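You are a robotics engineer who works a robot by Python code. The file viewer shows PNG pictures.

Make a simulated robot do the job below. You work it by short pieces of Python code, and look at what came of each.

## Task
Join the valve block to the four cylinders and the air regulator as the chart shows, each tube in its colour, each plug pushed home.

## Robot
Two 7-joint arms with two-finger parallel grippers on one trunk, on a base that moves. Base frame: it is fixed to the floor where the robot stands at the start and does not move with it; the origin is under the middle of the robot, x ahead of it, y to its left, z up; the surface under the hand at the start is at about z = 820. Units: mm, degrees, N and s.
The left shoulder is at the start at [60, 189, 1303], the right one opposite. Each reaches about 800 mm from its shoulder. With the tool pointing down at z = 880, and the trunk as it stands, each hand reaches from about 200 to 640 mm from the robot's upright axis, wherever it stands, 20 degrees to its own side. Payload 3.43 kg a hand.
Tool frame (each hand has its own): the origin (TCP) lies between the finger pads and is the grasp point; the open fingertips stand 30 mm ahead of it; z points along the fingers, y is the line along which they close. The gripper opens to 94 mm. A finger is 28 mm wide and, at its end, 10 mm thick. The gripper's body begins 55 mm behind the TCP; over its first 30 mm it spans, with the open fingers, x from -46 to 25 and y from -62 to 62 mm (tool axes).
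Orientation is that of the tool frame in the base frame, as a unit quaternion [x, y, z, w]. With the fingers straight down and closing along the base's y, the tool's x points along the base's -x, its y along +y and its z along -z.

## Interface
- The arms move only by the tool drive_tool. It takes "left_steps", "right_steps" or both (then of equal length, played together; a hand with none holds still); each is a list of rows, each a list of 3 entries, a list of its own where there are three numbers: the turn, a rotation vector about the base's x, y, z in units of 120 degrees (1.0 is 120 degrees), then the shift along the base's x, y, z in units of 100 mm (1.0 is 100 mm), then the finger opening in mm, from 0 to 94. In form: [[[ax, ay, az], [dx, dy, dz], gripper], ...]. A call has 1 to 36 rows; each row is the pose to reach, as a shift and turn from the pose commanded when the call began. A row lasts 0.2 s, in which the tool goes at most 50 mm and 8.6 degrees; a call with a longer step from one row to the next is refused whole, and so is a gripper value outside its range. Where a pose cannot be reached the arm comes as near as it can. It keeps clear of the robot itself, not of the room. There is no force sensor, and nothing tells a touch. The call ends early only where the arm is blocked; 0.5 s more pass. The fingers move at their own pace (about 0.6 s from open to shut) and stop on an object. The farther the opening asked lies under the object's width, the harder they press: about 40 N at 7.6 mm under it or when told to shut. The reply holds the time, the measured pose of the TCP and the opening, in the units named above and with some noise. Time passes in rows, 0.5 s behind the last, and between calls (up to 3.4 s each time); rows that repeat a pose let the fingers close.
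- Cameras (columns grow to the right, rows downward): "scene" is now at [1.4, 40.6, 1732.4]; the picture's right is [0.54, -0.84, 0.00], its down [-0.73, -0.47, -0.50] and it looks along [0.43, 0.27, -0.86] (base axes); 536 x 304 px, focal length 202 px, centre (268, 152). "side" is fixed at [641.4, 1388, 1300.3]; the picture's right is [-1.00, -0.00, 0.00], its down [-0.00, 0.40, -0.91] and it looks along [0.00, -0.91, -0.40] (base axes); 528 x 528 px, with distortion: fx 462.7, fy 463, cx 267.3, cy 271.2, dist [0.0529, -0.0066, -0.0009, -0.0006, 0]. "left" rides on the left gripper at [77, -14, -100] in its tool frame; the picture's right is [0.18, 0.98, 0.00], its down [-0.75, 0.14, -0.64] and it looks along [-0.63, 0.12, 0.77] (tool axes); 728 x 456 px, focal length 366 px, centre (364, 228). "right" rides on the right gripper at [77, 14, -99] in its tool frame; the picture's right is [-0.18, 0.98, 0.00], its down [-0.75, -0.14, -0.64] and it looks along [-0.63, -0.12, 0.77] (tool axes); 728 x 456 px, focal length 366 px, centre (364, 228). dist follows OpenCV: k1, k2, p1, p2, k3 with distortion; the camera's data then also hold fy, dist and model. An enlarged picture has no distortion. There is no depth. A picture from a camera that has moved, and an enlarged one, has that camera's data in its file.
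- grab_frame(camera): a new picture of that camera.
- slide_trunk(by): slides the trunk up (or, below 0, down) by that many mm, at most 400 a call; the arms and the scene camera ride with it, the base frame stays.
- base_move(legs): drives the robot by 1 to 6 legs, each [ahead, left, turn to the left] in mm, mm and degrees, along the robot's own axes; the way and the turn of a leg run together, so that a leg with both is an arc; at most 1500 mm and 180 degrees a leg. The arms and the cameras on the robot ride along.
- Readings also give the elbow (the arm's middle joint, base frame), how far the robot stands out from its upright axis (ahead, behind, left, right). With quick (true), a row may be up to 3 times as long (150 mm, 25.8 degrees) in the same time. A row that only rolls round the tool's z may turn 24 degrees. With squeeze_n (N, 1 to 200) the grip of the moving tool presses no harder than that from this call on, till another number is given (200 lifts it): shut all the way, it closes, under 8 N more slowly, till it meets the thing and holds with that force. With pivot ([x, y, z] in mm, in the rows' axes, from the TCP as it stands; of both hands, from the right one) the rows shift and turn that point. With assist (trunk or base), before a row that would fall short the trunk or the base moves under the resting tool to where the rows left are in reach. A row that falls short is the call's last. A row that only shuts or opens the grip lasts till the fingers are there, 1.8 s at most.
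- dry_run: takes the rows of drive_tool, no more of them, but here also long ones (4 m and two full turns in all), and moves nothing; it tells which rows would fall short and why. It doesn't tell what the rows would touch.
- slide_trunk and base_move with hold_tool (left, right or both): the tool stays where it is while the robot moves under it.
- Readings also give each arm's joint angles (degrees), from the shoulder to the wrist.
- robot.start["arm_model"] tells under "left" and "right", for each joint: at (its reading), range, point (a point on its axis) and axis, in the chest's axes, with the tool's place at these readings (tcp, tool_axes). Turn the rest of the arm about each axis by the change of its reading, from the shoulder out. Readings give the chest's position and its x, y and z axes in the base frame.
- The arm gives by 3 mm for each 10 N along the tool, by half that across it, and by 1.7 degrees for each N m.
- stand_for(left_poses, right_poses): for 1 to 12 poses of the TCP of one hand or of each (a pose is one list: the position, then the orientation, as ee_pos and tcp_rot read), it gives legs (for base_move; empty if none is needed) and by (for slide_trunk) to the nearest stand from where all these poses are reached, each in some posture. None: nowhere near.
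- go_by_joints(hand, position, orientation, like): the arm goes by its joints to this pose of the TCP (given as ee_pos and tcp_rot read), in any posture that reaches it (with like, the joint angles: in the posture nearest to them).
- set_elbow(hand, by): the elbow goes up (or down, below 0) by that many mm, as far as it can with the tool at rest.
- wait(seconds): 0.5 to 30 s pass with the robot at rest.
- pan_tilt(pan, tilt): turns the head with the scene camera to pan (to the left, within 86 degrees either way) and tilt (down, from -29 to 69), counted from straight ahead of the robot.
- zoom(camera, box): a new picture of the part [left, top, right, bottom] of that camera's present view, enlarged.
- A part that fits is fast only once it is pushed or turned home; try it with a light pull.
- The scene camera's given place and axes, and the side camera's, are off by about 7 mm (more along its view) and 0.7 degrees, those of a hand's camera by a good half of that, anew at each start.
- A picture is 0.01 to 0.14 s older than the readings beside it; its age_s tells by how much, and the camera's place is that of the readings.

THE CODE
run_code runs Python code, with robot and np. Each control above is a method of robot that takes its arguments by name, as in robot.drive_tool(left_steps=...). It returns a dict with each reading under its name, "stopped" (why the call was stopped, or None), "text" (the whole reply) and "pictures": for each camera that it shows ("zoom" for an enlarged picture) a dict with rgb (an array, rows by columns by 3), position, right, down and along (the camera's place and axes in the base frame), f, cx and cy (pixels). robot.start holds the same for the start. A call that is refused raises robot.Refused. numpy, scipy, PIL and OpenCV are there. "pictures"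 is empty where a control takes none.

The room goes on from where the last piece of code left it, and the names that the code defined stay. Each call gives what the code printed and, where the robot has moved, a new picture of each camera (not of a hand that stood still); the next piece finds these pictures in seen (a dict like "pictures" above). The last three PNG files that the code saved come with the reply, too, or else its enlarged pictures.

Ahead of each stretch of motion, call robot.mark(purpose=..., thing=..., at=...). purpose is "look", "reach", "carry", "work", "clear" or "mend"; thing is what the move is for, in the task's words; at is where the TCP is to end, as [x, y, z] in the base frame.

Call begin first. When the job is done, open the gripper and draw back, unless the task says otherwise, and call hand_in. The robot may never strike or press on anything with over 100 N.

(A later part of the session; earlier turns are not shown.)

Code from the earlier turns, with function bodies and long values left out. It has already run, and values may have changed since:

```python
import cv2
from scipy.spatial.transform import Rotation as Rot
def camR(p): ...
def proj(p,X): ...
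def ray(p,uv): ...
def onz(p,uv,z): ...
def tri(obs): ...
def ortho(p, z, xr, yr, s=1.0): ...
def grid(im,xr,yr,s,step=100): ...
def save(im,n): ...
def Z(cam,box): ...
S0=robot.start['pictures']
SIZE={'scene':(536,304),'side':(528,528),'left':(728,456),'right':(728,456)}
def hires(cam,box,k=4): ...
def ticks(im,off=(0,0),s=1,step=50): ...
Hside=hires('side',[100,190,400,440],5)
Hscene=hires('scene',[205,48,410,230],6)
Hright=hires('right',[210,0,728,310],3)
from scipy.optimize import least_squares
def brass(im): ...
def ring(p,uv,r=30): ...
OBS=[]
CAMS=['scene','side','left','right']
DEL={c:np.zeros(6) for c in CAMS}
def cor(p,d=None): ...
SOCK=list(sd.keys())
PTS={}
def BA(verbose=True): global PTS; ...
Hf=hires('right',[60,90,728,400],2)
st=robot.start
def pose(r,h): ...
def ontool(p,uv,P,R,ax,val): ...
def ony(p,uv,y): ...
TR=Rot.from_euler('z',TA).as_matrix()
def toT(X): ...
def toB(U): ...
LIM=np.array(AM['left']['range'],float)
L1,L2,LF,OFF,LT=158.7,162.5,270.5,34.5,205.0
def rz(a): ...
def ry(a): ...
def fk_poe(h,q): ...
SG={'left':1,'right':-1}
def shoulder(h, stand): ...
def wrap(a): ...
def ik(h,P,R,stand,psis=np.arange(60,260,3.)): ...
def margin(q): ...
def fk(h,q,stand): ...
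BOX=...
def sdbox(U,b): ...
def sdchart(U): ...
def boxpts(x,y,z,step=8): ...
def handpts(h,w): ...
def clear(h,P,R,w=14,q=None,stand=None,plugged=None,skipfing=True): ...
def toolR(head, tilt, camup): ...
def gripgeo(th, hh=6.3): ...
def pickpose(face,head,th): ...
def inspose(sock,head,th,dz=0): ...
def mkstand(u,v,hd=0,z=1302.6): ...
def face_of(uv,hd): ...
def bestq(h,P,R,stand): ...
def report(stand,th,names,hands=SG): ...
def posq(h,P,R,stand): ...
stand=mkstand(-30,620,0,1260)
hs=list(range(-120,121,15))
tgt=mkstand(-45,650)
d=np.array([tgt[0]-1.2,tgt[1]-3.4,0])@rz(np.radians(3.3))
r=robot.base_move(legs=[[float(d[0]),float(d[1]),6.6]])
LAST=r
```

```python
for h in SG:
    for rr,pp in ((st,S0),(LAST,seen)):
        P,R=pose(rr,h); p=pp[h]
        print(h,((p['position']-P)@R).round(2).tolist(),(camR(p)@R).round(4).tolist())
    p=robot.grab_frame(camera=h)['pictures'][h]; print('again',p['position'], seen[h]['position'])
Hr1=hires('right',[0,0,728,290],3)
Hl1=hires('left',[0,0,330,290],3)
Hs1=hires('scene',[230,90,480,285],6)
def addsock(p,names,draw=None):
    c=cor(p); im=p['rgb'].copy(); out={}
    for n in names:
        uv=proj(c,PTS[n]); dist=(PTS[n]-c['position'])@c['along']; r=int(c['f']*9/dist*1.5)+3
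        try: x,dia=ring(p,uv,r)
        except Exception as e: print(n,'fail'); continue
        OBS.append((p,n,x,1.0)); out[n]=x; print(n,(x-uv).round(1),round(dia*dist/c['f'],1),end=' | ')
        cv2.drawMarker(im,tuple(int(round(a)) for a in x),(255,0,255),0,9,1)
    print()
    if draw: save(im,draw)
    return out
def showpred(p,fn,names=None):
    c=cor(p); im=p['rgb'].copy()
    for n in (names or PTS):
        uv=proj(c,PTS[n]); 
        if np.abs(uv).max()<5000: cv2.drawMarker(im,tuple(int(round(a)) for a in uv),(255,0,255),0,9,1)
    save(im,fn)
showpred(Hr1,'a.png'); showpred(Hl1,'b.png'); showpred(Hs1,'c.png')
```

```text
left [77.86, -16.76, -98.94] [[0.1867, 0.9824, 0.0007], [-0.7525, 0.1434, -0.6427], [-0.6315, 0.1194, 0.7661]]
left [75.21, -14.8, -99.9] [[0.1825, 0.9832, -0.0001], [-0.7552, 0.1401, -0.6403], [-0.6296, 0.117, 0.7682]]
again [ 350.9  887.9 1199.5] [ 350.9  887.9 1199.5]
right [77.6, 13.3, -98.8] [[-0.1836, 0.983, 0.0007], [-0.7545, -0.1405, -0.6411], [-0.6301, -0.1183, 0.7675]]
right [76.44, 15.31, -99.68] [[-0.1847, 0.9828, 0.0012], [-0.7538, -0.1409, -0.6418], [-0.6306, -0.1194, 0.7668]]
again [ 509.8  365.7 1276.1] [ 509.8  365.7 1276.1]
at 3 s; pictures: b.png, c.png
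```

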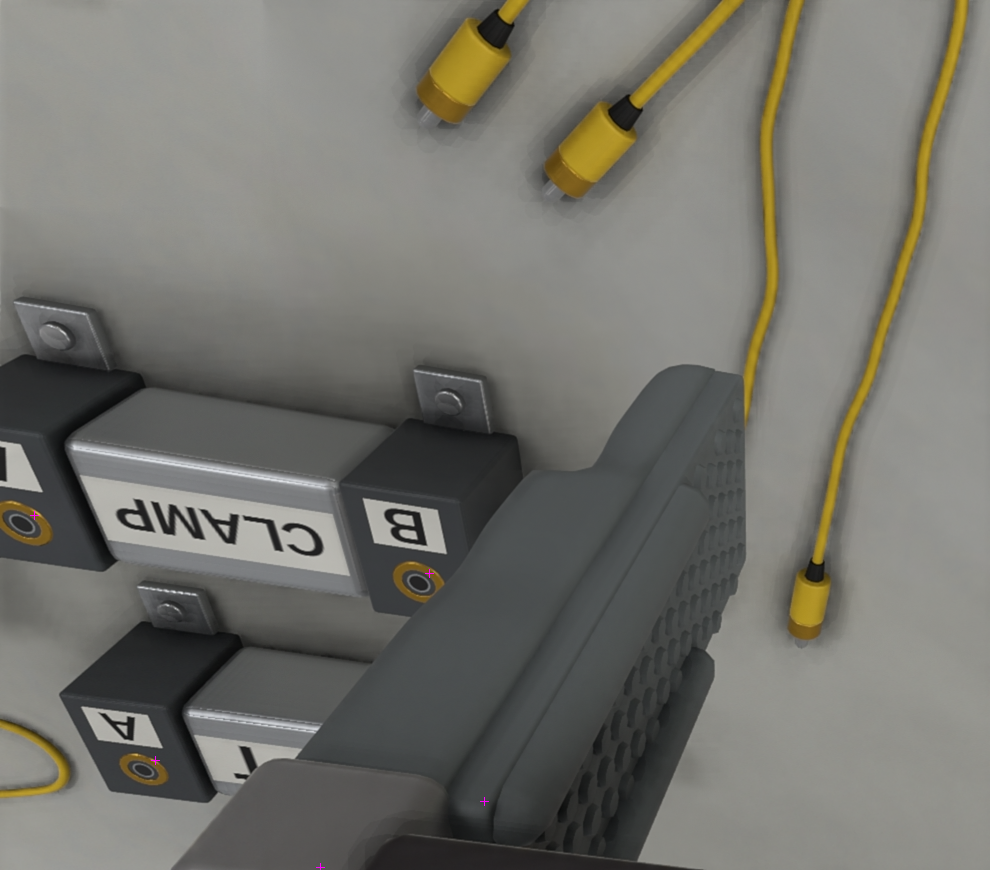

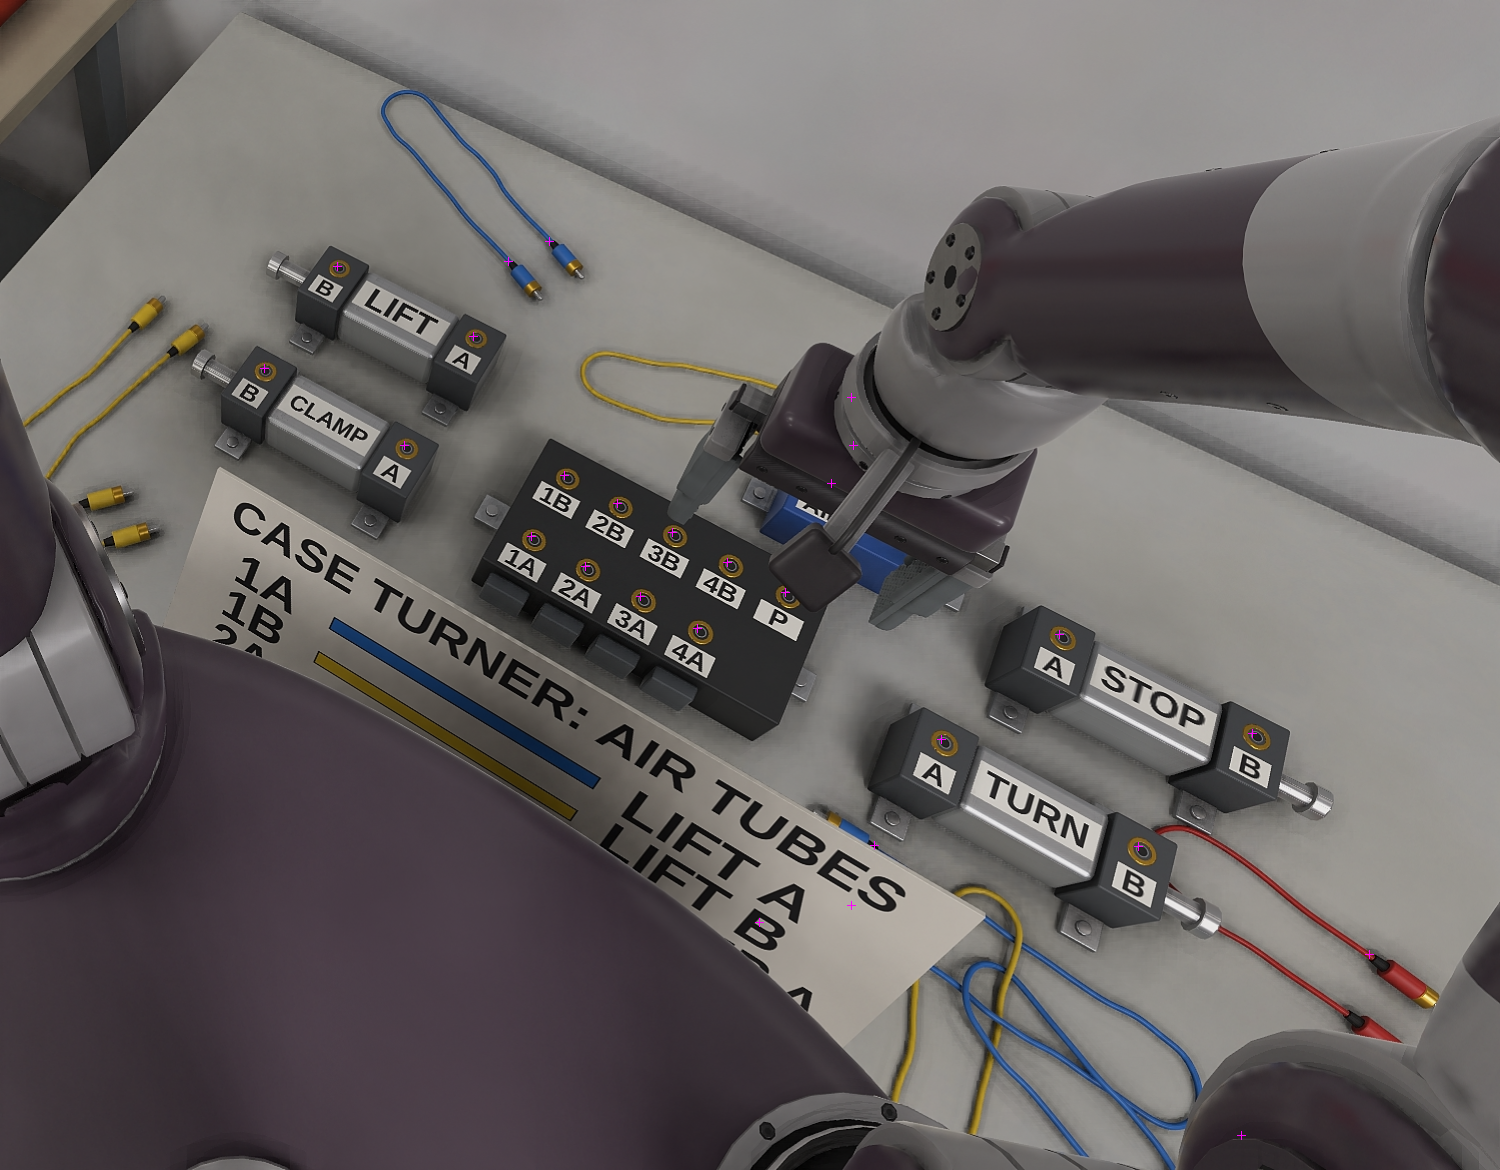

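```python
addsock(Hr1,['1A','2A','3A','4A','1B','2B','3B','4B','P','TURNA','TURNB','STOPB','CLAMPA','LIFTB'],'r1.png')
addsock(Hl1,['LIFTA'])
for n,uv in [('CLAMPA',(22,523)),('CLAMPB',(418,582))]: OBS.append((Hl1,n,np.array(uv,float),1.5))
addsock(Hs1,['1A','2A','3A','4A','1B','2B','3B','4B','TURNA','TURNB','STOPA','STOPB','CLAMPA','CLAMPB','LIFTA','LIFTB'])
s=BA()
for n in SOCK: print(n,toT(PTS[n]),end='; ')
for p in (Hr1,Hl1,Hs1,Hright,Hscene,Hside):
    e=np.array([proj(cor(p),PTS[o[1]])-o[2] for o in OBS if o[0] is p]); print(p['cam'],np.sqrt((e**2).mean()).round(2))
```

```text
1A [-6.7  0.9] 20.5 | 2A [-7.1  0.9] 19.7 | 3A [-7.2  0.8] 19.0 | 4A [-7.2  1. ] 18.8 | 1B [-6.4  1.8] 19.9 | 2B [-6.4  1.6] 19.2 | 3B [-6.8  1.6] 18.7 | 4B [-6.8  1.5] 18.6 | P [-7.   1.4] 18.9 | TURNA [-7.3  0.7] 19.9 | TURNB [-7.4 -0.1] 21.3 | STOPB [-6.9  1. ] 20.2 | CLAMPA [-5.4  1. ] 22.1 | LIFTB [-4.2  3.1] 22.7 | 
LIFTA [-11.8   8.6] 21.6 | 
1A [2.6 3.9] 19.3 | 2A [2.8 4.1] 19.4 | 3A [3.  4.2] 20.0 | 4A [3.1 4.1] 20.2 | 1B [2.8 3.5] 19.3 | 2B [2.9 3.6] 19.7 | 3B [3.  3.6] 19.8 | 4B [3.1 3.7] 20.1 | TURNA [3.5 4.4] 21.3 | TURNB [3.5 4.7] 22.5 | STOPA [3.7 3.9] 21.3 | STOPB [3.9 4.2] 22.3 | CLAMPA [2.1 3.6] 18.7 | CLAMPB [1.4 3.4] 18.7 | LIFTA [2.4 2.7] 19.0 | LIFTB [1.9 2.4] 18.7 | 
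cost 16.022980374708702 n 259 zs 871.8243110352608 zb 829.9055529066013
scene [-0.45, -0.12, 0.27] [-1.3  1.2  9.9]
side [-0.16, 0.15, 0.38] [-2.  -2.4  3.6]
left [0.16, 0.01, 0.02] [-0.3 -0.8 -0.4]
right [-0.32, -0.01, 0.06] [ 0.9  1.  -1.1]
STOPB [497.6 205.1 871.9]; STOPA [497.8 334.8 871.8]; TURNB [378.1 255.  871.7]; TURNA [378.2 384.8 871.8]; AIR [526.2 511.4 871.8]; P [422.3 511.4 871.8]; 4B [422.3 555.3 871.8]; 3B [422.4 599.3 871.8]; 2B [422.6 643.1 871.8]; 1B [422.7 687.1 871.8]; 4A [362.4 555.3 871.8]; 3A [362.6 599.3 871.8]; 2A [362.7 643.2 871.8]; 1A [362.8 687.1 871.8]; LIFTA [498.7 803.8 871.8]; LIFTB [499.1 933.9 872. ]; CLAMPA [379.  804.  871.8]; CLAMPB [379.3 933.7 871.8]; right 0.31
left 0.24
scene 0.21
right 0.54
scene 0.8
side 0.66
at 3 s; pictures: none, as the robot has not moved
```

```python
z1=Z('right',[0,0,200,125]); z2=Z('scene',[375,228,445,290]); z3=Z('side',[260,205,330,260])
```

```text
at 3 s; pictures: 114_zoom.png, 115_zoom.png, 116_zoom.png
```

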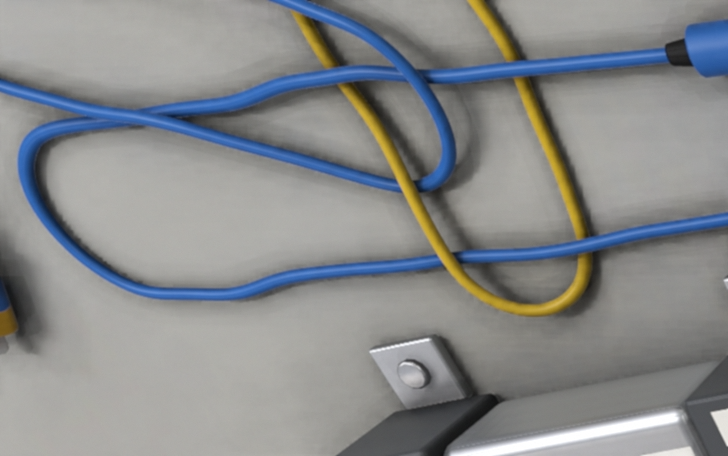

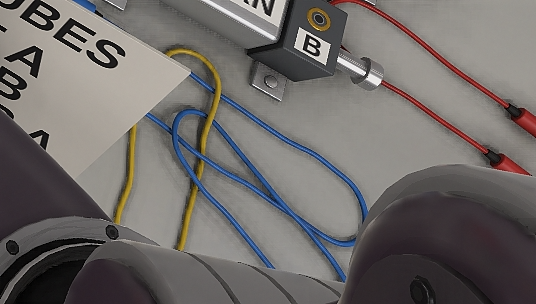

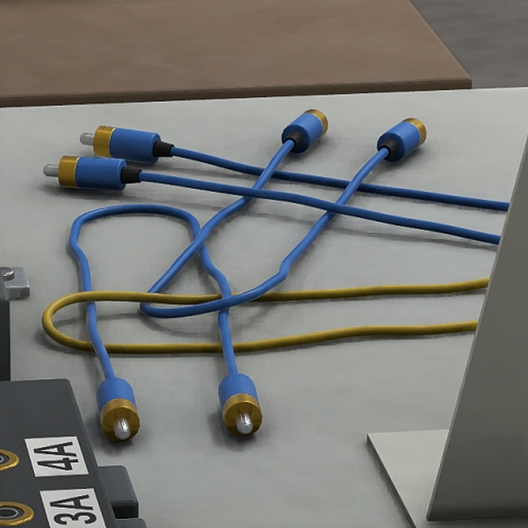

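```python
from scipy.ndimage import gaussian_filter1d
ZS=871.8; ZT=822.3
for k,b in list(BOX.items()):
    if k!='wall': BOX[k]=(b[0],b[1],b[2]-1,b[3]-1,b[4]+3,b[5]+3)
def getstand(r): return (r['chest position'][0],r['chest position'][1],r['robot x, y, heading'][2],r['chest position'][2])
STAND=getstand(LAST); print(toT([STAND[0],STAND[1],0]))
# orientation as (tilt u, tilt v, yaw of the camera side), degrees in the table frame
def oriR(o):
    y=np.radians(o[2]); x=np.array([np.cos(y),np.sin(y),0]); z=np.array([0,0,-1.]); R0=np.stack([x,np.cross(z,x),z],1)
    return TR@Rot.from_rotvec(np.radians([o[1],-o[0],0])).as_matrix()@R0
def Rori(R,near=None):
    Rt=TR.T@R; z=Rt[:,2]; t=np.degrees(np.arccos(np.clip(-z[2],-1,1))); n=np.hypot(z[0],z[1]); tv=t*z[:2]/n if n>1e-9 else np.zeros(2)
    R0=Rot.from_rotvec(np.radians([tv[1],-tv[0],0])).as_matrix().T@Rt; y=np.degrees(np.arctan2(R0[1,0],R0[0,0]))
    if near is not None: y=near+wrap(y-near)
    return np.array([tv[0],tv[1],y])
assert np.allclose(oriR(Rori(toolR(40,45,True))),toolR(40,45,True))
MOUNT={h:[] for h in SG}
def note_mount(h,r,p):
    P,R=pose(r,h); MOUNT[h].append(((p['position']-P)@R,Rot.from_matrix((camR(p)@R).T)))
for h in SG: note_mount(h,st,S0[h]); note_mount(h,LAST,seen[h])
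def mount(h):
    return np.mean([m[0] for m in MOUNT[h]],0),Rot.concatenate([m[1] for m in MOUNT[h]]).mean().as_matrix()
def campose(h,p):
    t,Rm=mount(h); Rc=Rot.from_matrix(camR(p).T).as_matrix(); R=Rc@Rm.T
    return np.array(p['position'])-R@t,R
CUR={h:campose(h,seen[h]) for h in SG}; WID={h:94. for h in SG}
def yawnear(h,P):  # yaw branch that lies around the camera-to-the-robot direction
    S=toT(shoulder(h,STAND)); d=toT(P)-S; return np.degrees(np.arctan2(d[1],d[0]))+180
def path(h,wps,v=42,w=7.2,sm=1.2,start=None,ease=2.0):
    # wps: list of (P base, R, width); smooth rows through (near) them, ending exactly on the last
    P0,R0=CUR[h] if start is None else start[:2]; w0=WID[h] if start is None else start[2]
    K=[np.r_[P0,Rori(R0,yawnear(h,P0-LT*R0[:,2])),w0]]
    for wp in wps:
        P,R,wd=wp[:3]; K.append(np.r_[P,Rori(R,yawnear(h,P-LT*R[:,2]) if len(wp)<4 else wp[3]),wd])
    K=np.array(K); D=[K[0]]
    for a,b in zip(K[:-1],K[1:]):
        ang=sum(Rot.from_matrix(oriR(a[3:6]+(b-a)[3:6]*(i+1)/6)@oriR(a[3:6]+(b-a)[3:6]*i/6).T).magnitude() for i in range(6))
        n=max(np.linalg.norm(b[:3]-a[:3])/v,np.degrees(ang)/w,0.3); D+=list(np.linspace(a,b,int(np.ceil(n*10))+1)[1:])
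    D=np.array(D); m=len(D)-1
    if len(wps)>1 and sm>0:
        E=np.concatenate([2*D[0]-D[:0:-1],D,2*D[-1]-D[-2::-1]]); D=gaussian_filter1d(E,min(sm*10,m/4),axis=0,mode='nearest')[m:2*m+1]
    Rs=Rot.from_matrix([oriR(d[3:6]) for d in D])
    ds=np.maximum(np.linalg.norm(np.diff(D[:,:3],axis=0),axis=1)/v,np.degrees((Rs[1:]*Rs[:-1].inv()).magnitude())/w)+1e-6
    S=np.r_[0,np.cumsum(ds)]; n=int(np.ceil(S[-1]+ease)); t=(np.arange(n)+.5)
    sp=np.minimum(1,np.minimum(t,n-t)/max(ease,1e-3)); s=np.cumsum(sp)/sp.sum()*S[-1]
    out=np.stack([np.interp(s,S,D[:,i]) for i in range(7)],1); out[-1]=K[-1]
    return [(o[:3],oriR(o[3:6]),float(np.clip(o[6],0,94))) for o in out]
def torows(h,pp,base=None):
    P0,R0=CUR[h] if base is None else base
    return [[(Rot.from_matrix(R@R0.T).as_rotvec(degrees=True)/120).tolist(),((P-P0)/100).tolist(),w] for P,R,w in pp]
def check(h,pp,verbose=True,hold=None):
    q0=np.array(LAST[h+'_joint angles']); worst=(999,); mm=999
    for i,(P,R,w) in enumerate(pp):
        q=ik(h,P,R,STAND,np.arange(70,240,2.))
        if not len(q): print(i,'no ik'); continue
        m=margin(q); c=np.abs(q-q0).max(1)+3*np.maximum(0,12-m); q0=q[c.argmin()]
        cl=min(clear(h,P,R,max(w,14),q0,STAND).items(),key=lambda x:x[1][0]); mm=min(mm,margin(q0))
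        if cl[1][0]<worst[0]: worst=(cl[1][0],i,cl)
        if verbose and (i%3==0 or i==len(pp)-1): print(i,toT(P).round(),Rori(R).round(),q0.round(),cl)
    print('rows',len(pp),'min margin',round(mm),'worst',worst)
def dry(h,pp):
    r=robot.dry_run(**{h+'_steps':torows(h,pp[:36])}); print(r['text'][:900]); return r
def go(h,pp,quiet=False,**kw):
    global LAST,STAND
    base=CUR[h]
    for i in range(0,len(pp),36):
        r=robot.drive_tool(**{h+'_steps':torows(h,pp[i:i+36],base)},**kw); base=pp[min(i+35,len(pp)-1)][:2]
        if r['stopped']: print('STOPPED',r['stopped']); break
    LAST=r; STAND=getstand(r); WID[h]=pp[-1][2]
    p=r['pictures'].get(h) or robot.grab_frame(camera=h)['pictures'][h]
    note_mount(h,r,p); CUR[h]=campose(h,p)
    e=CUR[h][0]-pp[-1][0]; er=Rot.from_matrix(CUR[h][1]@pp[-1][1].T).as_rotvec(degrees=True)
    extra=[l for l in r['text'].split('\n') if not l.startswith(('time_s','left_','right_','trunk travel','robot x','stands','chest','head'))]
    if not quiet: print('t',r['time_s'],'at',toT(CUR[h][0]),'err',e@TR,er.round(2).tolist(),'grip',r[h+'_gripper_width'],'q',r[h+'_joint angles'],'chest z',STAND[3],extra)
    return r
def mark(purpose,thing,P): robot.mark(purpose=purpose,thing=thing,at=[round(float(x),1) for x in P])
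UP=np.array([0,0,1.])
h='right'
F=face_of((258,141),-30); Pp,Rp=pickpose(F,-30,45)
mid=(toB([295,300,1130]),oriR([12,-7,265]),60)
pp=path(h,[mid,(Pp+55*UP,Rp,34)])
check(h,pp); dry(h,pp)
```

```text
[-52.1 649.3   0. ]
0 [ 290.  573. 1176.] [   0.   -0. -178.] [-22.   7.  20. 119.  -0.  34.  20.] ('fing', (90, 'chart'))
3 [ 291.  510. 1165.] [   3.   -2. -159.] [-11.  10.  13. 129.  -5.  25.  -5.] ('fing', (73, 'chart'))
6 [ 292.  440. 1154.] [   6.   -3. -138.] [  2.   9.  15. 132. -10.  18. -34.] ('fing', (63, 'chart'))
9 [ 294.  371. 1142.] [   9.   -5. -117.] [ 16.  15.  10. 135. -15.  10. -65.] ('fing', (75, 'chart'))
12 [ 294.  295. 1122.] [  13.   -8. -107.] [  30.   22.    7.  134.   -3.    1. -101.] ('body', (116, 'chart'))
15 [ 291.  282. 1105.] [  15.   -9. -128.] [ 33.  24.  11. 133.  -8.  -5. -77.] ('body', (116, 'chart'))
18 [ 288.  271. 1090.] [  17.  -10. -149.] [ 35.  26.  13. 133.  -8. -12. -58.] ('body', (123, 'chart'))
21 [ 286.  259. 1074.] [  19.  -11. -170.] [ 38.  30.  14. 132.  -9. -18. -38.] ('body', (121, 'chart'))
24 [ 283.  248. 1058.] [ 21. -12. 168.] [ 40.  35.  13. 133. -10. -24. -18.] ('arm', (112, 'chest'))
27 [ 281.  236. 1042.] [ 23. -13. 147.] [ 43.  41.   9. 134. -11. -30.   1.] ('cam', (94, 'chart'))
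30 [ 278.  225. 1026.] [ 25. -14. 126.] [ 46.  41.  16. 129. -13. -34.  21.] ('cam', (88, 'chart'))
33 [ 275.  213. 1010.] [ 27. -15. 105.] [ 48.  43.  20. 125. -15. -38.  41.] ('cam', (101, 'chart'))
36 [273. 202. 994.] [ 29. -17.  83.] [ 51.  47.  21. 122. -16. -43.  61.] ('arm', (107, 'chest'))
39 [270. 190. 978.] [ 31. -18.  62.] [ 53.  47.  29. 114. -19. -45.  82.] ('fing', (99, 'turn'))
42 [268. 179. 962.] [ 32. -19.  41.] [ 56.  48.  34. 108. -21. -47. 103.] ('fing', (87, 'turn'))
45 [265. 167. 947.] [ 34. -20.  20.] [ 58.  50.  37. 102. -23. -49. 124.] ('fing', (81, 'turn'))
48 [262. 156. 931.] [ 36. -21.  -2.] [ 60.  54.  39.  98. -26. -51. 145.] ('fing', (81, 'turnrod'))
51 [260. 144. 915.] [ 38. -22. -23.] [ 63.  63.  29. 100. -27. -55. 165.] ('fing', (80, 'turnrod'))
53 [259. 140. 909.] [ 39. -22. -30.] [ 63.  65.  29.  99. -28. -55. 172.] ('fing', (81, 'turnrod'))
rows 54 min margin 0 worst (60, 7, ('fing', (60, 'chart')))
every row is in reach
at 3 s; pictures: scene, side
```

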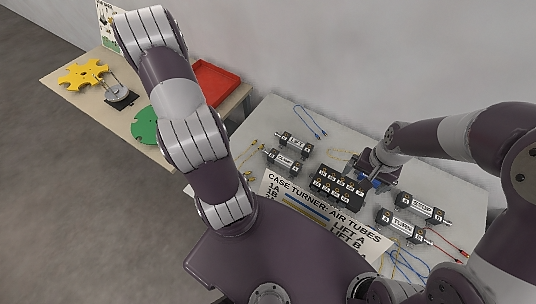

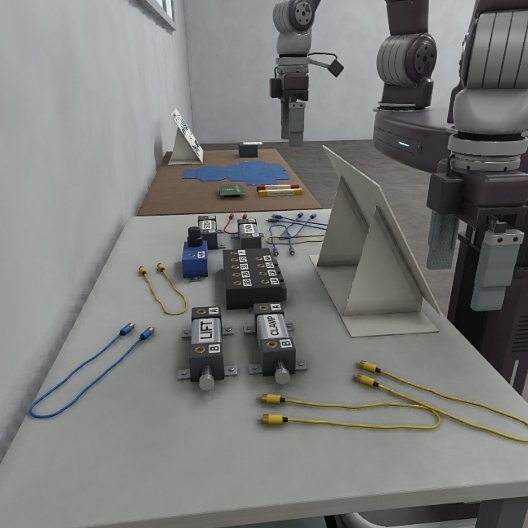

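```python
def options(h,P,R,show=True):
    q=ik(h,P,R,STAND,np.arange(70,240,2.)); out={}
    for sg in (1,-1):
        for s5 in (1,-1):
            for s7 in (1,-1):
                qq=q[(q[:,5]*sg>0)&(q[:,4]*s5>0)&(q[:,6]*s7>0)]
                if len(qq) and margin(qq).max()>0:
                    b=qq[margin(qq).argmax()]; out[(sg,s5,s7)]=b
                    if show: print('  ',(sg,s5,s7),b.round(),'psi',round(b[1:4].sum()),'m',round(margin(b)),min(clear(h,P,R,26,b,STAND).values()))
    return out
def pickq(h,P,R,like,want=18):
    q=ik(h,P,R,STAND,np.arange(70,240,1.)); m=margin(q); like=np.array(like,float)
    c=np.sqrt(((q-like)[:,4:]**2).sum(1))+0.3*np.abs(q-like)[:,1:4].sum(1)+8*np.maximum(0,want-m)+1000*(m<0)
    return q[c.argmin()]
def jpath(h,wps,v=42,w=7.2,sm=1.2,ease=2.0,start=None):
    # wps: (P,R,width[,like]); positions go straight from point to point, the turn follows the joints
    P0,R0=CUR[h] if start is None else start[:2]; w0=WID[h] if start is None else start[2]
    q0=pickq(h,P0,R0,LAST[h+'_joint angles'] if start is None else start[3],0); K=[(P0,R0,w0,q0)]
    for wp in wps: K.append((wp[0],wp[1],wp[2],pickq(h,wp[0],wp[1],wp[3] if len(wp)>3 else K[-1][3])))
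    Ps=[P0]; Qs=[Rot.from_matrix(R0).as_quat()]; Ws=[w0]
    for a,b in zip(K[:-1],K[1:]):
        rel=Rot.from_matrix(b[1]@a[1].T)
        def Rat(t):
            if rel.magnitude()<np.radians(25): return (Rot.from_rotvec(rel.as_rotvec()*t)*Rot.from_matrix(a[1]))
            return Rot.from_matrix(fk(h,a[3]+(b[3]-a[3])*t,STAND)[1])
        ang=sum((Rat((i+1)/8)*Rat(i/8).inv()).magnitude() for i in range(8))
        n=int(np.ceil(10*max(np.linalg.norm(b[0]-a[0])/v,np.degrees(ang)/w,0.3)))
        for i in range(1,n+1):
            t=i/n; qq=Rat(t).as_quat(); qq=qq if qq@Qs[-1]>0 else -qq
            Ps.append(a[0]+(b[0]-a[0])*t); Qs.append(qq); Ws.append(a[2]+(b[2]-a[2])*t)
    D=np.c_[Ps,Qs,Ws]; m=len(D)-1
    if len(wps)>1 and sm>0:
        E=np.concatenate([2*D[0]-D[:0:-1],D,2*D[-1]-D[-2::-1]]); D=gaussian_filter1d(E,min(sm*10,m/4),axis=0,mode='nearest')[m:2*m+1]
    Rs=Rot.from_quat(D[:,3:7])
    ds=np.maximum(np.linalg.norm(np.diff(D[:,:3],axis=0),axis=1)/v,np.degrees((Rs[1:]*Rs[:-1].inv()).magnitude())/w)+1e-6
    S=np.r_[0,np.cumsum(ds)]; n=int(np.ceil(S[-1]+ease)); t=(np.arange(n)+.5)
    sp=np.minimum(1,np.minimum(t,n-t)/max(ease,1e-3)); s=np.cumsum(sp)/sp.sum()*S[-1]
    out=np.stack([np.interp(s,S,D[:,i]) for i in range(8)],1)
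    pp=[(o[:3],Rot.from_quat(o[3:7]).as_matrix(),float(np.clip(o[7],0,94))) for o in out]; pp[-1]=K[-1][:3]
    global KQ; KQ=[k[3] for k in K]
    return pp
def dry(h,pp):
    if len(pp)>36: pp=[pp[int(round(i))] for i in np.linspace(0,len(pp)-1,36)]
    r=robot.dry_run(**{h+'_steps':torows(h,pp)}); print('DRY:',r['text'][:700]); return r
options(h,Pp,Rp); print(); options(h,Pp+55*UP,Rp)
pp=jpath(h,[(Pp+55*UP,Rp,34,[63,55,85,30,145,50,0])]); print(KQ)
check(h,pp); dry(h,pp)
```

```text
(1, 1, 1) [ 63.  53.  78.  45. 144.  42.   3.] psi 176 m 13 (40, 'table')
   (1, 1, -1) [ 63.  59.  63.  60. 148.  47.  -2.] psi 182 m 8 (40, 'table')
   (-1, -1, 1) [ 63.  93.  -6. 109. -27. -59. 170.] psi 196 m 2 (40, 'table')
   (-1, -1, -1) [  63.   50.   94.   24.  -42.  -35. -169.] psi 168 m 1 (40, 'table')

   (1, 1, 1) [ 63.  39.  79.  58. 144.  42.   3.] psi 176 m 13 (85, 'turnrod')
   (1, 1, -1) [ 63.  46.  63.  72. 148.  47.  -2.] psi 182 m 8 (85, 'turnrod')
   (-1, -1, 1) [ 63.  80.  -1. 116. -27. -59. 170.] psi 196 m 2 (85, 'turnrod')
   (-1, -1, -1) [  63.   33.   92.   44.  -40.  -37. -171.] psi 170 m 1 (85, 'turnrod')
[array([-22.4,   8.9,  17.4, 119.8,   0.1,  33.9,  22.5]), array([ 63.4,  37.9,  81.1,  56. , 143.8,  40.9,   4.2])]
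0 [ 290.  575. 1175.] [ -1.   1. 179.] [-21.   7.  20. 118.   1.  34.  22.] ('fing', (89, 'chart'))
3 [ 287.  534. 1150.] [ -5.   7. 161.] [ -9.  10.  23. 120.  15.  32.  15.] ('fing', (63, 'chart'))
6 [ 284.  490. 1122.] [ -5.  16. 141.] [  6.  11.  29. 117.  30.  32.   6.] ('fing', (46, 'chart'))
9 [ 280.  445. 1095.] [ -1.  24. 121.] [ 20.  15.  34. 114.  44.  33.  -1.] ('fing', (37, 'chart'))
12 [ 277.  401. 1068.] [  7.  30. 100.] [ 34.  22.  36. 112.  56.  35.  -8.] ('fing', (37, 'chart'))
15 [ 274.  357. 1041.] [18. 31. 79.] [ 46.  31.  34. 111.  69.  37. -13.] ('fing', (57, 'chart'))
18 [ 271.  313. 1015.] [29. 28. 58.] [ 55.  41.  29. 112.  84.  40. -18.] ('fing', (90, 'chart'))
21 [268. 270. 988.] [39. 19. 36.] [ 62.  47.  30. 108.  98.  44. -19.] ('fing', (99, 'turn'))
24 [265. 227. 962.] [45.  6. 14.] [ 66.  46.  44.  96. 112.  47. -14.] ('fing', (90, 'turn'))
27 [262. 183. 936.] [45. -8. -8.] [ 67.  40.  64.  78. 126.  47.  -5.] ('fing', (71, 'turn'))
30 [259. 144. 912.] [ 40. -21. -28.] [ 64.  38.  79.  59. 142.  42.   3.] ('fing', (80, 'turnrod'))
31 [259. 140. 909.] [ 39. -22. -30.] [ 63.  39.  79.  58. 144.  42.   3.] ('fing', (81, 'turnrod'))
rows 32 min margin 7 worst (36, 10, ('fing', (36, 'chart')))
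DRY: right hand would fall short: row 27, 28, 29, 30, 31, 32 (row 27: joint 3, 5 at its end (1 is at the shoulder); short by 5.0 mm and 89.0 degrees; another posture of the arm reaches the last pose; with assist the robot looks for a place from which the rows are in reach)
at 3 s; pictures: scene, side
```

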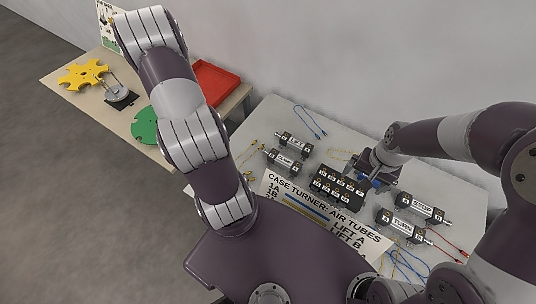

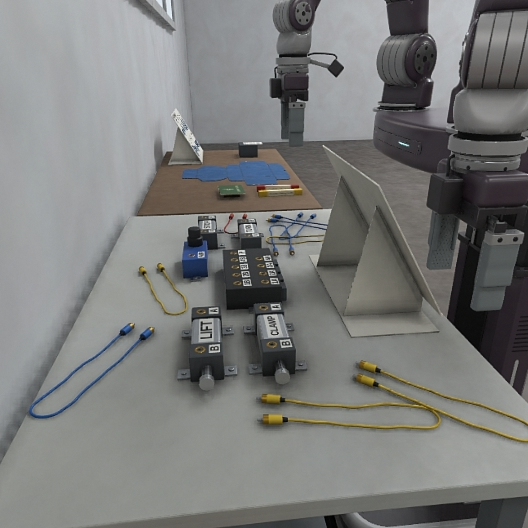

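```python
def jac(h,q):
    P,R,_=fk(h,q,STAND); J=np.zeros((6,7))
    for i in range(7):
        d=np.array(q,float); d[i]+=0.01; P2,R2,_=fk(h,d,STAND)
        J[:3,i]=(P2-P)/1000/np.radians(.01); J[3:,i]=Rot.from_matrix(R2@R.T).as_rotvec()/np.radians(.01)
    return P,R,J
def track(h,pp,q0=None,show=3,qn=None,kn=0.0):
    q=np.array(LAST[h+'_joint angles'] if q0 is None else q0,float); out=[]
    for k,(P,R,w) in enumerate(pp):
        for it in range(12):
            Pc,Rc,J=jac(h,q); e=np.r_[(P-Pc)/1000,Rot.from_matrix(R@Rc.T).as_rotvec()]
            Ji=J.T@np.linalg.inv(J@J.T+1e-4*np.eye(6)); dq=Ji@e
            if qn is not None: dq+=(np.eye(7)-Ji@J)@np.radians(qn-q)*kn
            q=np.clip(q+np.degrees(dq),LIM[:,0],LIM[:,1])
        out.append(q.copy())
        if show and (k%show==0 or k==len(pp)-1): print(k+1,q.round(),'psi',round(q[1:4].sum()),'e',round(np.linalg.norm(e[:3])*1000,1),round(np.degrees(np.linalg.norm(e[3:])),1))
    return np.array(out)
qs=track(h,pp)
for k in (20,24,26,27,28): print(k,end=' '); dry(h,pp[:k])
print('direct'); dry(h,[pp[-1]])
pq=path(h,[(Pp+55*UP,Rp,34)]); dry(h,pq); track(h,pq,show=6);
```

```text
1 [-21.  10.  16. 121.   1.  33.  22.] psi 147 e 0.0 0.0
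4 [ -9.  12.  19. 122.  16.  32.  15.] psi 153 e 0.0 0.0
7 [  6.  15.  23. 121.  31.  31.   5.] psi 159 e 0.0 0.0
10 [ 20.  19.  28. 118.  45.  32.  -3.] psi 165 e 0.0 0.0
13 [ 34.  24.  33. 114.  57.  35.  -9.] psi 171 e 0.0 0.0
16 [ 46.  29.  38. 109.  69.  38. -12.] psi 175 e 0.0 0.0
19 [ 55.  34.  41. 104.  80.  40. -13.] psi 179 e 0.0 0.0
22 [ 62.  39.  45.  98.  94.  43. -13.] psi 182 e 0.0 0.0
25 [ 66.  43.  49.  93. 111.  47. -12.] psi 185 e 0.0 0.0
28 [ 67.  47.  51.  88. 129.  49.  -9.] psi 186 e 0.0 0.0
31 [ 64.  52.  52.  82. 148.  50.  -5.] psi 186 e 0.0 0.0
32 [ 63.  52.  52.  82. 150.  50.  -4.] psi 186 e 0.0 0.0
20 DRY: every row is in reach
24 DRY: every row is in reach
26 DRY: every row is in reach
27 DRY: right hand would fall short: row 27 (row 27: joint 3, 5 at its end (1 is at the shoulder); short by 5.0 mm and 89.0 degrees; another posture of the arm reaches the last pose; with assist the robot looks for a place from which the rows are in reach)
28 DRY: right hand would fall short: row 27, 28 (row 27: joint 3, 5 at its end (1 is at the shoulder); short by 5.0 mm and 89.0 degrees; another posture of the arm reaches the last pose; with assist the robot looks for a place from which the rows are in reach)
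direct
DRY: right hand would fall short: row 1 (row 1: joint 3, 5 at its end (1 is at the shoulder); short by 121.0 mm and 36.0 degrees; another posture of the arm reaches the last pose; with assist the robot looks for a place from which the rows are in reach)
DRY: right hand would fall short: row 14, 15, 16, 17, 18, 19, 20, 21, 22, 23, 24, 25, 26, 27, 28, 29, 30, 31, 32 (row 14: joint 2, 7 at its end (1 is at the shoulder); short by 6.0 mm and 2.0 degrees; another posture of the arm reaches the last pose; with assist the robot looks for a place from which the rows are in reach)
1 [-22.  10.  16. 121.  -0.  33.  24.] psi 147 e 0.0 0.0
7 [-10.   5.  30. 126. -26.  13.  78.] psi 161 e 0.0 0.0
13 [  7. -18.  79. 103. -64.   8. 140.] psi 165 e 31.0 5.0
19 [ 29. -18.  95.  72. -76.   1. 172.] psi 149 e 100.2 4.1
25 [ 49.   8.  94.  73. -21. -31. 141.] psi 175 e 0.0 0.0
31 [ 63.  44.  66.  71. -32. -46. 172.] psi 181 e 0.0 5.3
32 [ 63.  50.  57.  77. -31. -49. 172.] psi 184 e 0.0 5.1
at 3 s; pictures: scene, side
```

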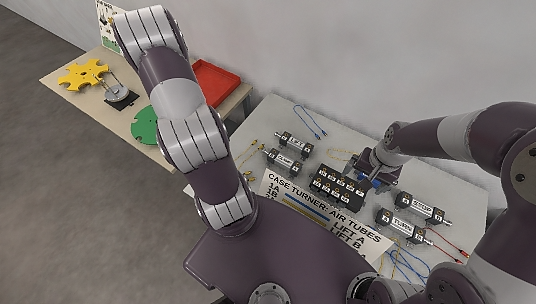

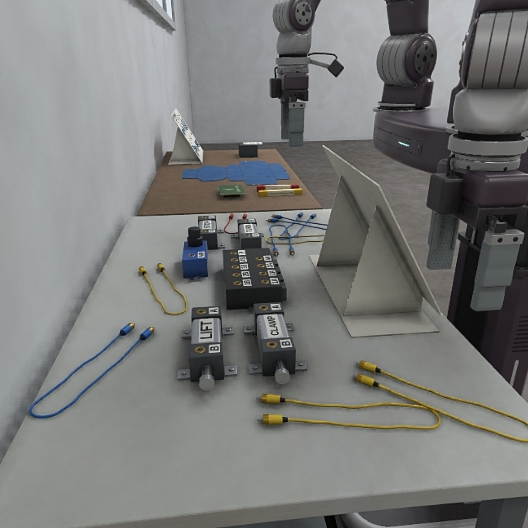

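```python
def torows(h,pp,base=None):
    P0,R0=CUR[h] if base is None else base; rows=[]; prev=np.zeros(3)
    for P,R,w in pp:
        rv=Rot.from_matrix(R@R0.T).as_rotvec(degrees=True); n=np.linalg.norm(rv)
        if n>1e-6:
            alt=rv*(1-360/n)
            if np.linalg.norm(alt-prev)<np.linalg.norm(rv-prev): rv=alt
        prev=rv; rows.append([(rv/120).tolist(),((P-P0)/100).tolist(),float(w)])
    return rows
def check(h,pp,show=4):
    qs=track(h,pp,show=0); worst=(999,)
    for i,((P,R,w),q) in enumerate(zip(pp,qs)):
        cl=min(clear(h,P,R,max(w,14),q,STAND).items(),key=lambda x:x[1][0])
        if cl[1][0]<worst[0]: worst=(cl[1][0],i,cl)
        if show and (i%show==0 or i==len(pp)-1): print(i,toT(P).round(),Rori(R).round(),q.round(),cl)
    print('rows',len(pp),'min margin',round(margin(qs).min()),'worst',worst)
Hov=Pp+50*UP
pp=jpath(h,[(toB([290,400,1110]),fk(h,[30,20,36,112,54,35,-5],STAND)[1],62,[30,20,36,112,54,35,-5]),(Hov,Rp,34,[63,55,85,30,145,50,0])])
check(h,pp); dry(h,pp);
pq=pp+jpath(h,[(Pp,Rp,34)],start=(Hov,Rp,34,KQ[-1])); dry(h,pq);
```

```text
0 [ 290.  575. 1175.] [ -1.   1. 179.] [-21.  10.  16. 121.   1.  34.  22.] ('fing', (89, 'chart'))
4 [ 290.  516. 1153.] [ -7.  10. 154.] [ -4.  13.  18. 120.  17.  36.  15.] ('fing', (62, 'chart'))
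8 [ 290.  454. 1130.] [ -4.  22. 128.] [ 16.  17.  22. 119.  33.  38.   7.] ('fing', (51, 'chart'))
12 [ 289.  393. 1103.] [  7.  29. 101.] [ 33.  21.  27. 116.  50.  38.  -0.] ('fing', (60, 'chart'))
16 [ 282.  337. 1060.] [22. 28. 73.] [ 48.  27.  35. 111.  71.  38.  -9.] ('fing', (85, 'chart'))
20 [ 276.  281. 1016.] [36. 19. 44.] [ 59.  33.  43. 104.  92.  40. -14.] ('body', (121, 'chart'))
24 [269. 225. 971.] [43.  4. 14.] [ 65.  40.  49.  95. 114.  45. -14.] ('fing', (93, 'turn'))
28 [262. 169. 927.] [ 43. -14. -15.] [ 65.  49.  51.  86. 137.  49.  -9.] ('fing', (74, 'turn'))
31 [259. 140. 904.] [ 39. -22. -30.] [ 63.  54.  51.  81. 150.  50.  -4.] ('fing', (79, 'turnrod'))
rows 32 min margin 5 worst (50, 9, ('fing', (50, 'chart')))
DRY: every row is in reach
DRY: every row is in reach
at 3 s; pictures: scene, side
```

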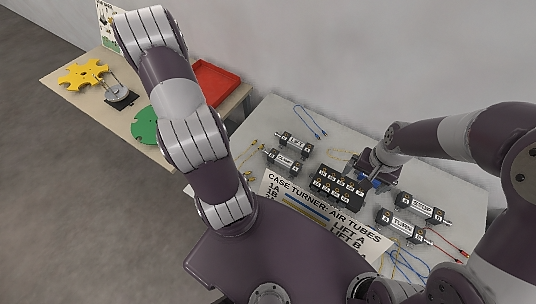

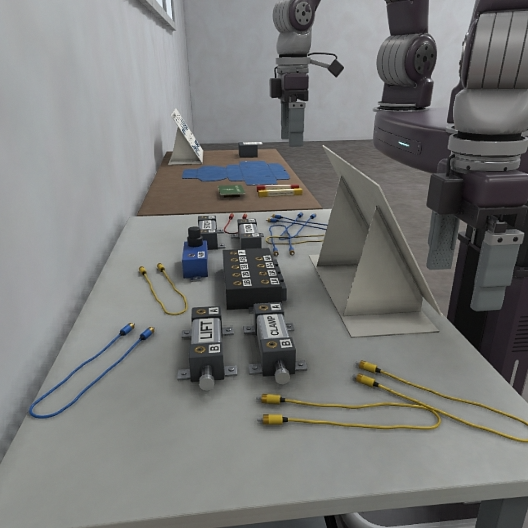

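```python
mark('reach','blue tube plug',Hov)
r=go(h,pp)
print(r['pictures'].keys())
zz=Z('right',[264,70,464,250])
```

```text
t 10.5 at [260.2 141.1 903.2] err [ 1.3  0.7 -1.3] [0.08, 0.09, 0.12] grip 34.1 q [63.6, 49.3, 59.3, 74.9, 148.2, 48.0, -2.5] chest z 1301.3 ["right joints allow a turn about the tool's z of: [180.0, -180.0]"]
dict_keys([])
at 11 s; pictures: scene, right, side, 134_zoom.png
```

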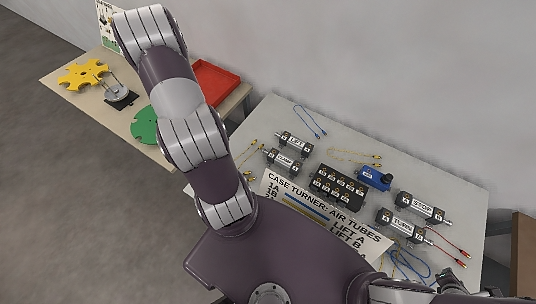

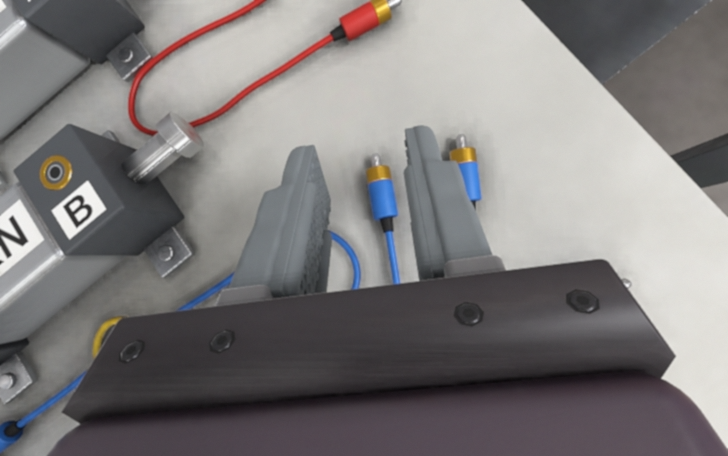

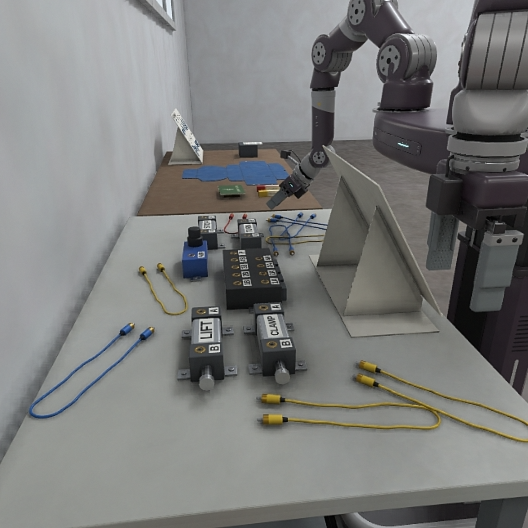

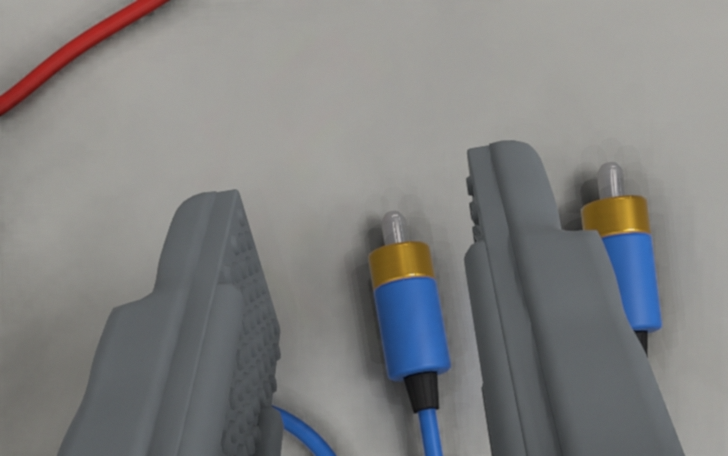

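```python
def ZZ(cam,X,size,src=None):
    # enlarged picture around the base-frame point X, about size mm across
    p=robot.grab_frame(camera=cam)['pictures'][cam] if src is None else src
    p=dict(p); p['cam']=cam; c=cor(p); uv=proj(c,X); d=(np.asarray(X)-c['position'])@c['along']; W,H=SIZE[cam]
    hh=max(size*c['f']/d/2,H/12); hw=hh*W/H
    l=np.clip(uv[0]-hw,0,W-2*hw); t=np.clip(uv[1]-hh,0,H-2*hh)
    z=dict(Z(cam,[l,t,l+2*hw,t+2*hh])); z['cam']=cam; return z
H2=hires('right',[0,0,500,290],3)
addsock(H2,['TURNB'])
showpred(H2,'p1.png')
```

```text
TURNB [ 24.7 -10.6] 17.7 |
at 11 s; pictures: p1.png
```

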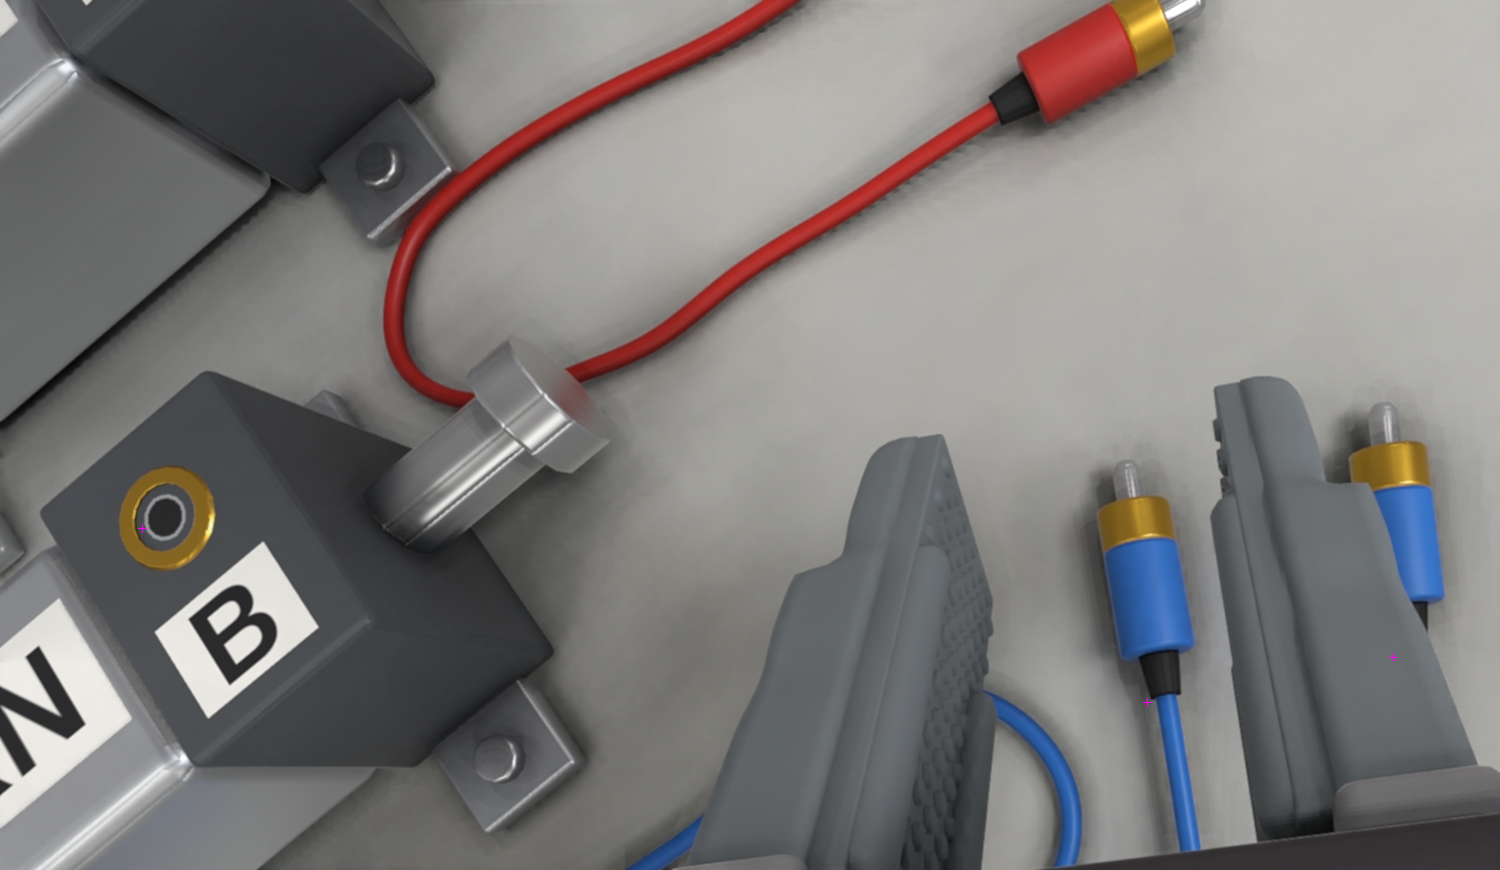

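```python
def _mk(t,az,tilt):
    a=np.radians(az); tl=np.radians(tilt); right=np.array([-np.sin(a),np.cos(a),0]); along=np.array([-np.cos(a)*np.sin(tl),-np.sin(a)*np.sin(tl),np.cos(tl)])
    return np.array(t,float),np.stack([right,np.cross(along,right),along],1)
for h_ in SG: print(h_,mount(h_)[0].round(2).tolist(),mount(h_)[1].T.round(4).tolist())
MFIX={'right':_mk([77,14.3,-99.4],10.6,39.9),'left':_mk([77,-14.4,-99.6],-10.6,39.9)}
mount_avg=mount
def mount(h): return MFIX[h]
print(MFIX['right'][1].T.round(4).tolist())
TOBS=[] # (picture, point in tool axes, uv, sigma px)
TOBS+=[(H2,[14.2,-17.05,29.8],(941,434),4),(H2,[14.2,17.05,29.8],(1214,386),4),(Hf,[14.2,47.15,29.8],(849,48),3),(Hf,[14.2,-47.15,29.8],(363,134),3),(Hf,[-14.2,-47.15,29.8],(413,238),4),
       (Hl1,[14.2,-47.15,29.8],(743,375),4)]
for p,d in [(H2,{'B4a':(1166,693),'Rb':(996,113)}),(Hright,{'Rb':(516,789)}),(Hs1,{'Rb':(1349,1014),'Ra':(1373,958),'B1a':(553,243),'B1b':(511,263)})]:
    for n,uv in d.items(): OBS.append((p,n,np.array(uv,float),2.0))
def BA(verbose=True,sp=0.25,sr=0.03):
    global PTS
    names=sorted(set(o[1] for o in OBS)); X0=[]
    for n in names:
        ob=[(cor(o[0]),o[2]) for o in OBS if o[1]==n]
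        X0.append(PTS[n] if n in PTS else (tri(ob)[0] if len(ob)>1 else onz(ob[0][0],ob[0][1],ZS if n in SOCK else ZT+7)))
    X0=np.array(X0); idx={n:i for i,n in enumerate(names)}; pics=[]
    for o in OBS:
        if not any(o[0] is p for p in pics): pics.append(o[0])
    grp=[(p,[idx[o[1]] for o in OBS if o[0] is p],np.array([o[2] for o in OBS if o[0] is p]),np.array([o[3] for o in OBS if o[0] is p])) for p in pics]
    keys=[]; 
    for p in pics:
        k=(p['cam'],)+tuple(np.round(p['position'],1))
        if k not in keys: keys.append(k)
    kk=[keys.index((p['cam'],)+tuple(np.round(p['position'],1))) for p in pics]; nk=len(keys)
    si=[idx[n] for n in SOCK]; bi=[idx[n] for n in names if n[0] in 'BYR' and n[-1] in 'ab']
    tob=[(p,campose(p['cam'],p)[0]+campose(p['cam'],p)[1]@np.array(x),np.array(uv,float),sg) for p,x,uv,sg in TOBS]
    o2=26+3*len(names)
    def res(v):
        D=v[:24].reshape(4,6); X=v[26:o2].reshape(-1,3); N=v[o2:o2+6*nk].reshape(nk,6); B=v[-3:]; r=[]
        for (p,ii,uv,sg),k in zip(grp,kk):
            Xi=X[ii]
            if p['cam']!='side' and p['position'][1]<100 and p['position'][0]<300 and (p is Hscene or p is Hright): Xi=Xi@rz(B[2]).T+[B[0],B[1],0]
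            r.append(((proj(cor(p,D[CAMS.index(p['cam'])]+N[k]),Xi)-uv)/sg[:,None]).ravel())
        for p,x,uv,sg in tob: r.append((proj(cor(p,D[CAMS.index(p['cam'])]),x)-uv)/sg)
        for i,c in enumerate(CAMS):
            k=1 if i<2 else .55
            r.append(D[i,:3]/np.radians(.5*k)); r.append(D[i,3:]/(np.array([5,5,8])*k))
        r.append((X[si,2]-v[24])/0.1); r.append((X[bi,2]-v[25])/0.5)
        r.append((N[:,:3]/np.radians(sr)).ravel()); r.append((N[:,3:]/sp).ravel()); r.append(B/[3,3,np.radians(.2)])
        return np.concatenate(r)
    v0=np.concatenate([np.array([DEL[c] for c in CAMS]).ravel(),[ZS,ZT+7],X0.ravel(),np.zeros(6*nk+3)])
    s=least_squares(res,v0,x_scale='jac',loss='soft_l1',f_scale=2,max_nfev=25); v=s.x
    for i,c in enumerate(CAMS): DEL[c]=v[6*i:6*i+6]
    PTS={n:v[26:o2].reshape(-1,3)[i] for n,i in idx.items()}
    if verbose:
        sdv=np.sqrt(np.diag(np.linalg.pinv(s.jac.T@s.jac)))
        print('cost',round(s.cost,1),'n',len(s.fun),'zs',v[24].round(2),'+-',sdv[24].round(2),'zb',v[25].round(2),'+-',sdv[25].round(2),'start shift',v[-3:-1],np.degrees(v[-1]).round(2))
        for i,c in enumerate(CAMS): print(c,np.degrees(DEL[c][:3]).round(2).tolist(),DEL[c][3:],sdv[6*i+3:6*i+6])
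        for k,n in zip(keys,v[o2:o2+6*nk].reshape(nk,6)):
            if np.abs(n[3:]).max()>0.25: print('  pose',k[0],np.degrees(n[:3]).round(2).tolist(),n[3:].round(2).tolist())
    return s
s=BA()
for p,x,uv,sg in TOBS:
    P,R=campose(p['cam'],p); print(p['cam'],x,(proj(cor(p),P+R@np.array(x))-uv).round(1))
for p in (H2,Hr1,Hl1,Hs1,Hside):
    e=np.array([proj(cor(p),PTS[o[1]])-o[2] for o in OBS if o[0] is p]); print(p['cam'],np.sqrt((e**2).mean()).round(2))
print(toT(PTS['TURNB']),toT(PTS['B4a']),toT(PTS['Rb']))
```

```text
left [76.54, -15.78, -99.42] [[0.1846, 0.9828, 0.0003], [-0.7539, 0.1418, -0.6415], [-0.6305, 0.1182, 0.7671]]
right [77.12, 14.26, -99.54] [[-0.1835, 0.983, 0.0004], [-0.7542, -0.1405, -0.6414], [-0.6304, -0.118, 0.7672]]
[[-0.184, 0.9829, 0.0], [-0.7541, -0.1411, -0.6414], [-0.6305, -0.118, 0.7672]]
cost 18.2 n 333 zs 868.8 +- 1.05 zb 826.75 +- 1.18 start shift [0.3 0.6] 0.05
scene [-0.32, -0.06, 0.2] [-1.9  5.4  9.9] [2.  2.3 1.6]
side [-0.18, 0.1, 0.4] [-1.6 -0.6  2.6] [2.1 1.6 2.8]
left [0.22, 0.13, 0.06] [-1.  -1.7  0.1] [0.8 1.1 2.6]
right [-0.24, -0.02, -0.0] [-0.3  0.9  0.8] [0.3 0.5 1. ]
right [14.2, -17.05, 29.8] [ 4.4 -2.8]
right [14.2, 17.05, 29.8] [-5.4 -0.5]
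right [14.2, 47.15, 29.8] [0.5 0.5]
right [14.2, -47.15, 29.8] [ 0.5 -1.1]
right [-14.2, -47.15, 29.8] [0.9 6.4]
left [14.2, -47.15, 29.8] [-0.9  0.3]
right 0.27
right 0.44
left 0.32
scene 0.52
side 0.81
[378.9 252.4 868.8] [257.5 139.4 827. ] [367.3  96.3 826.8]
at 11 s; pictures: none, as the robot has not moved
```

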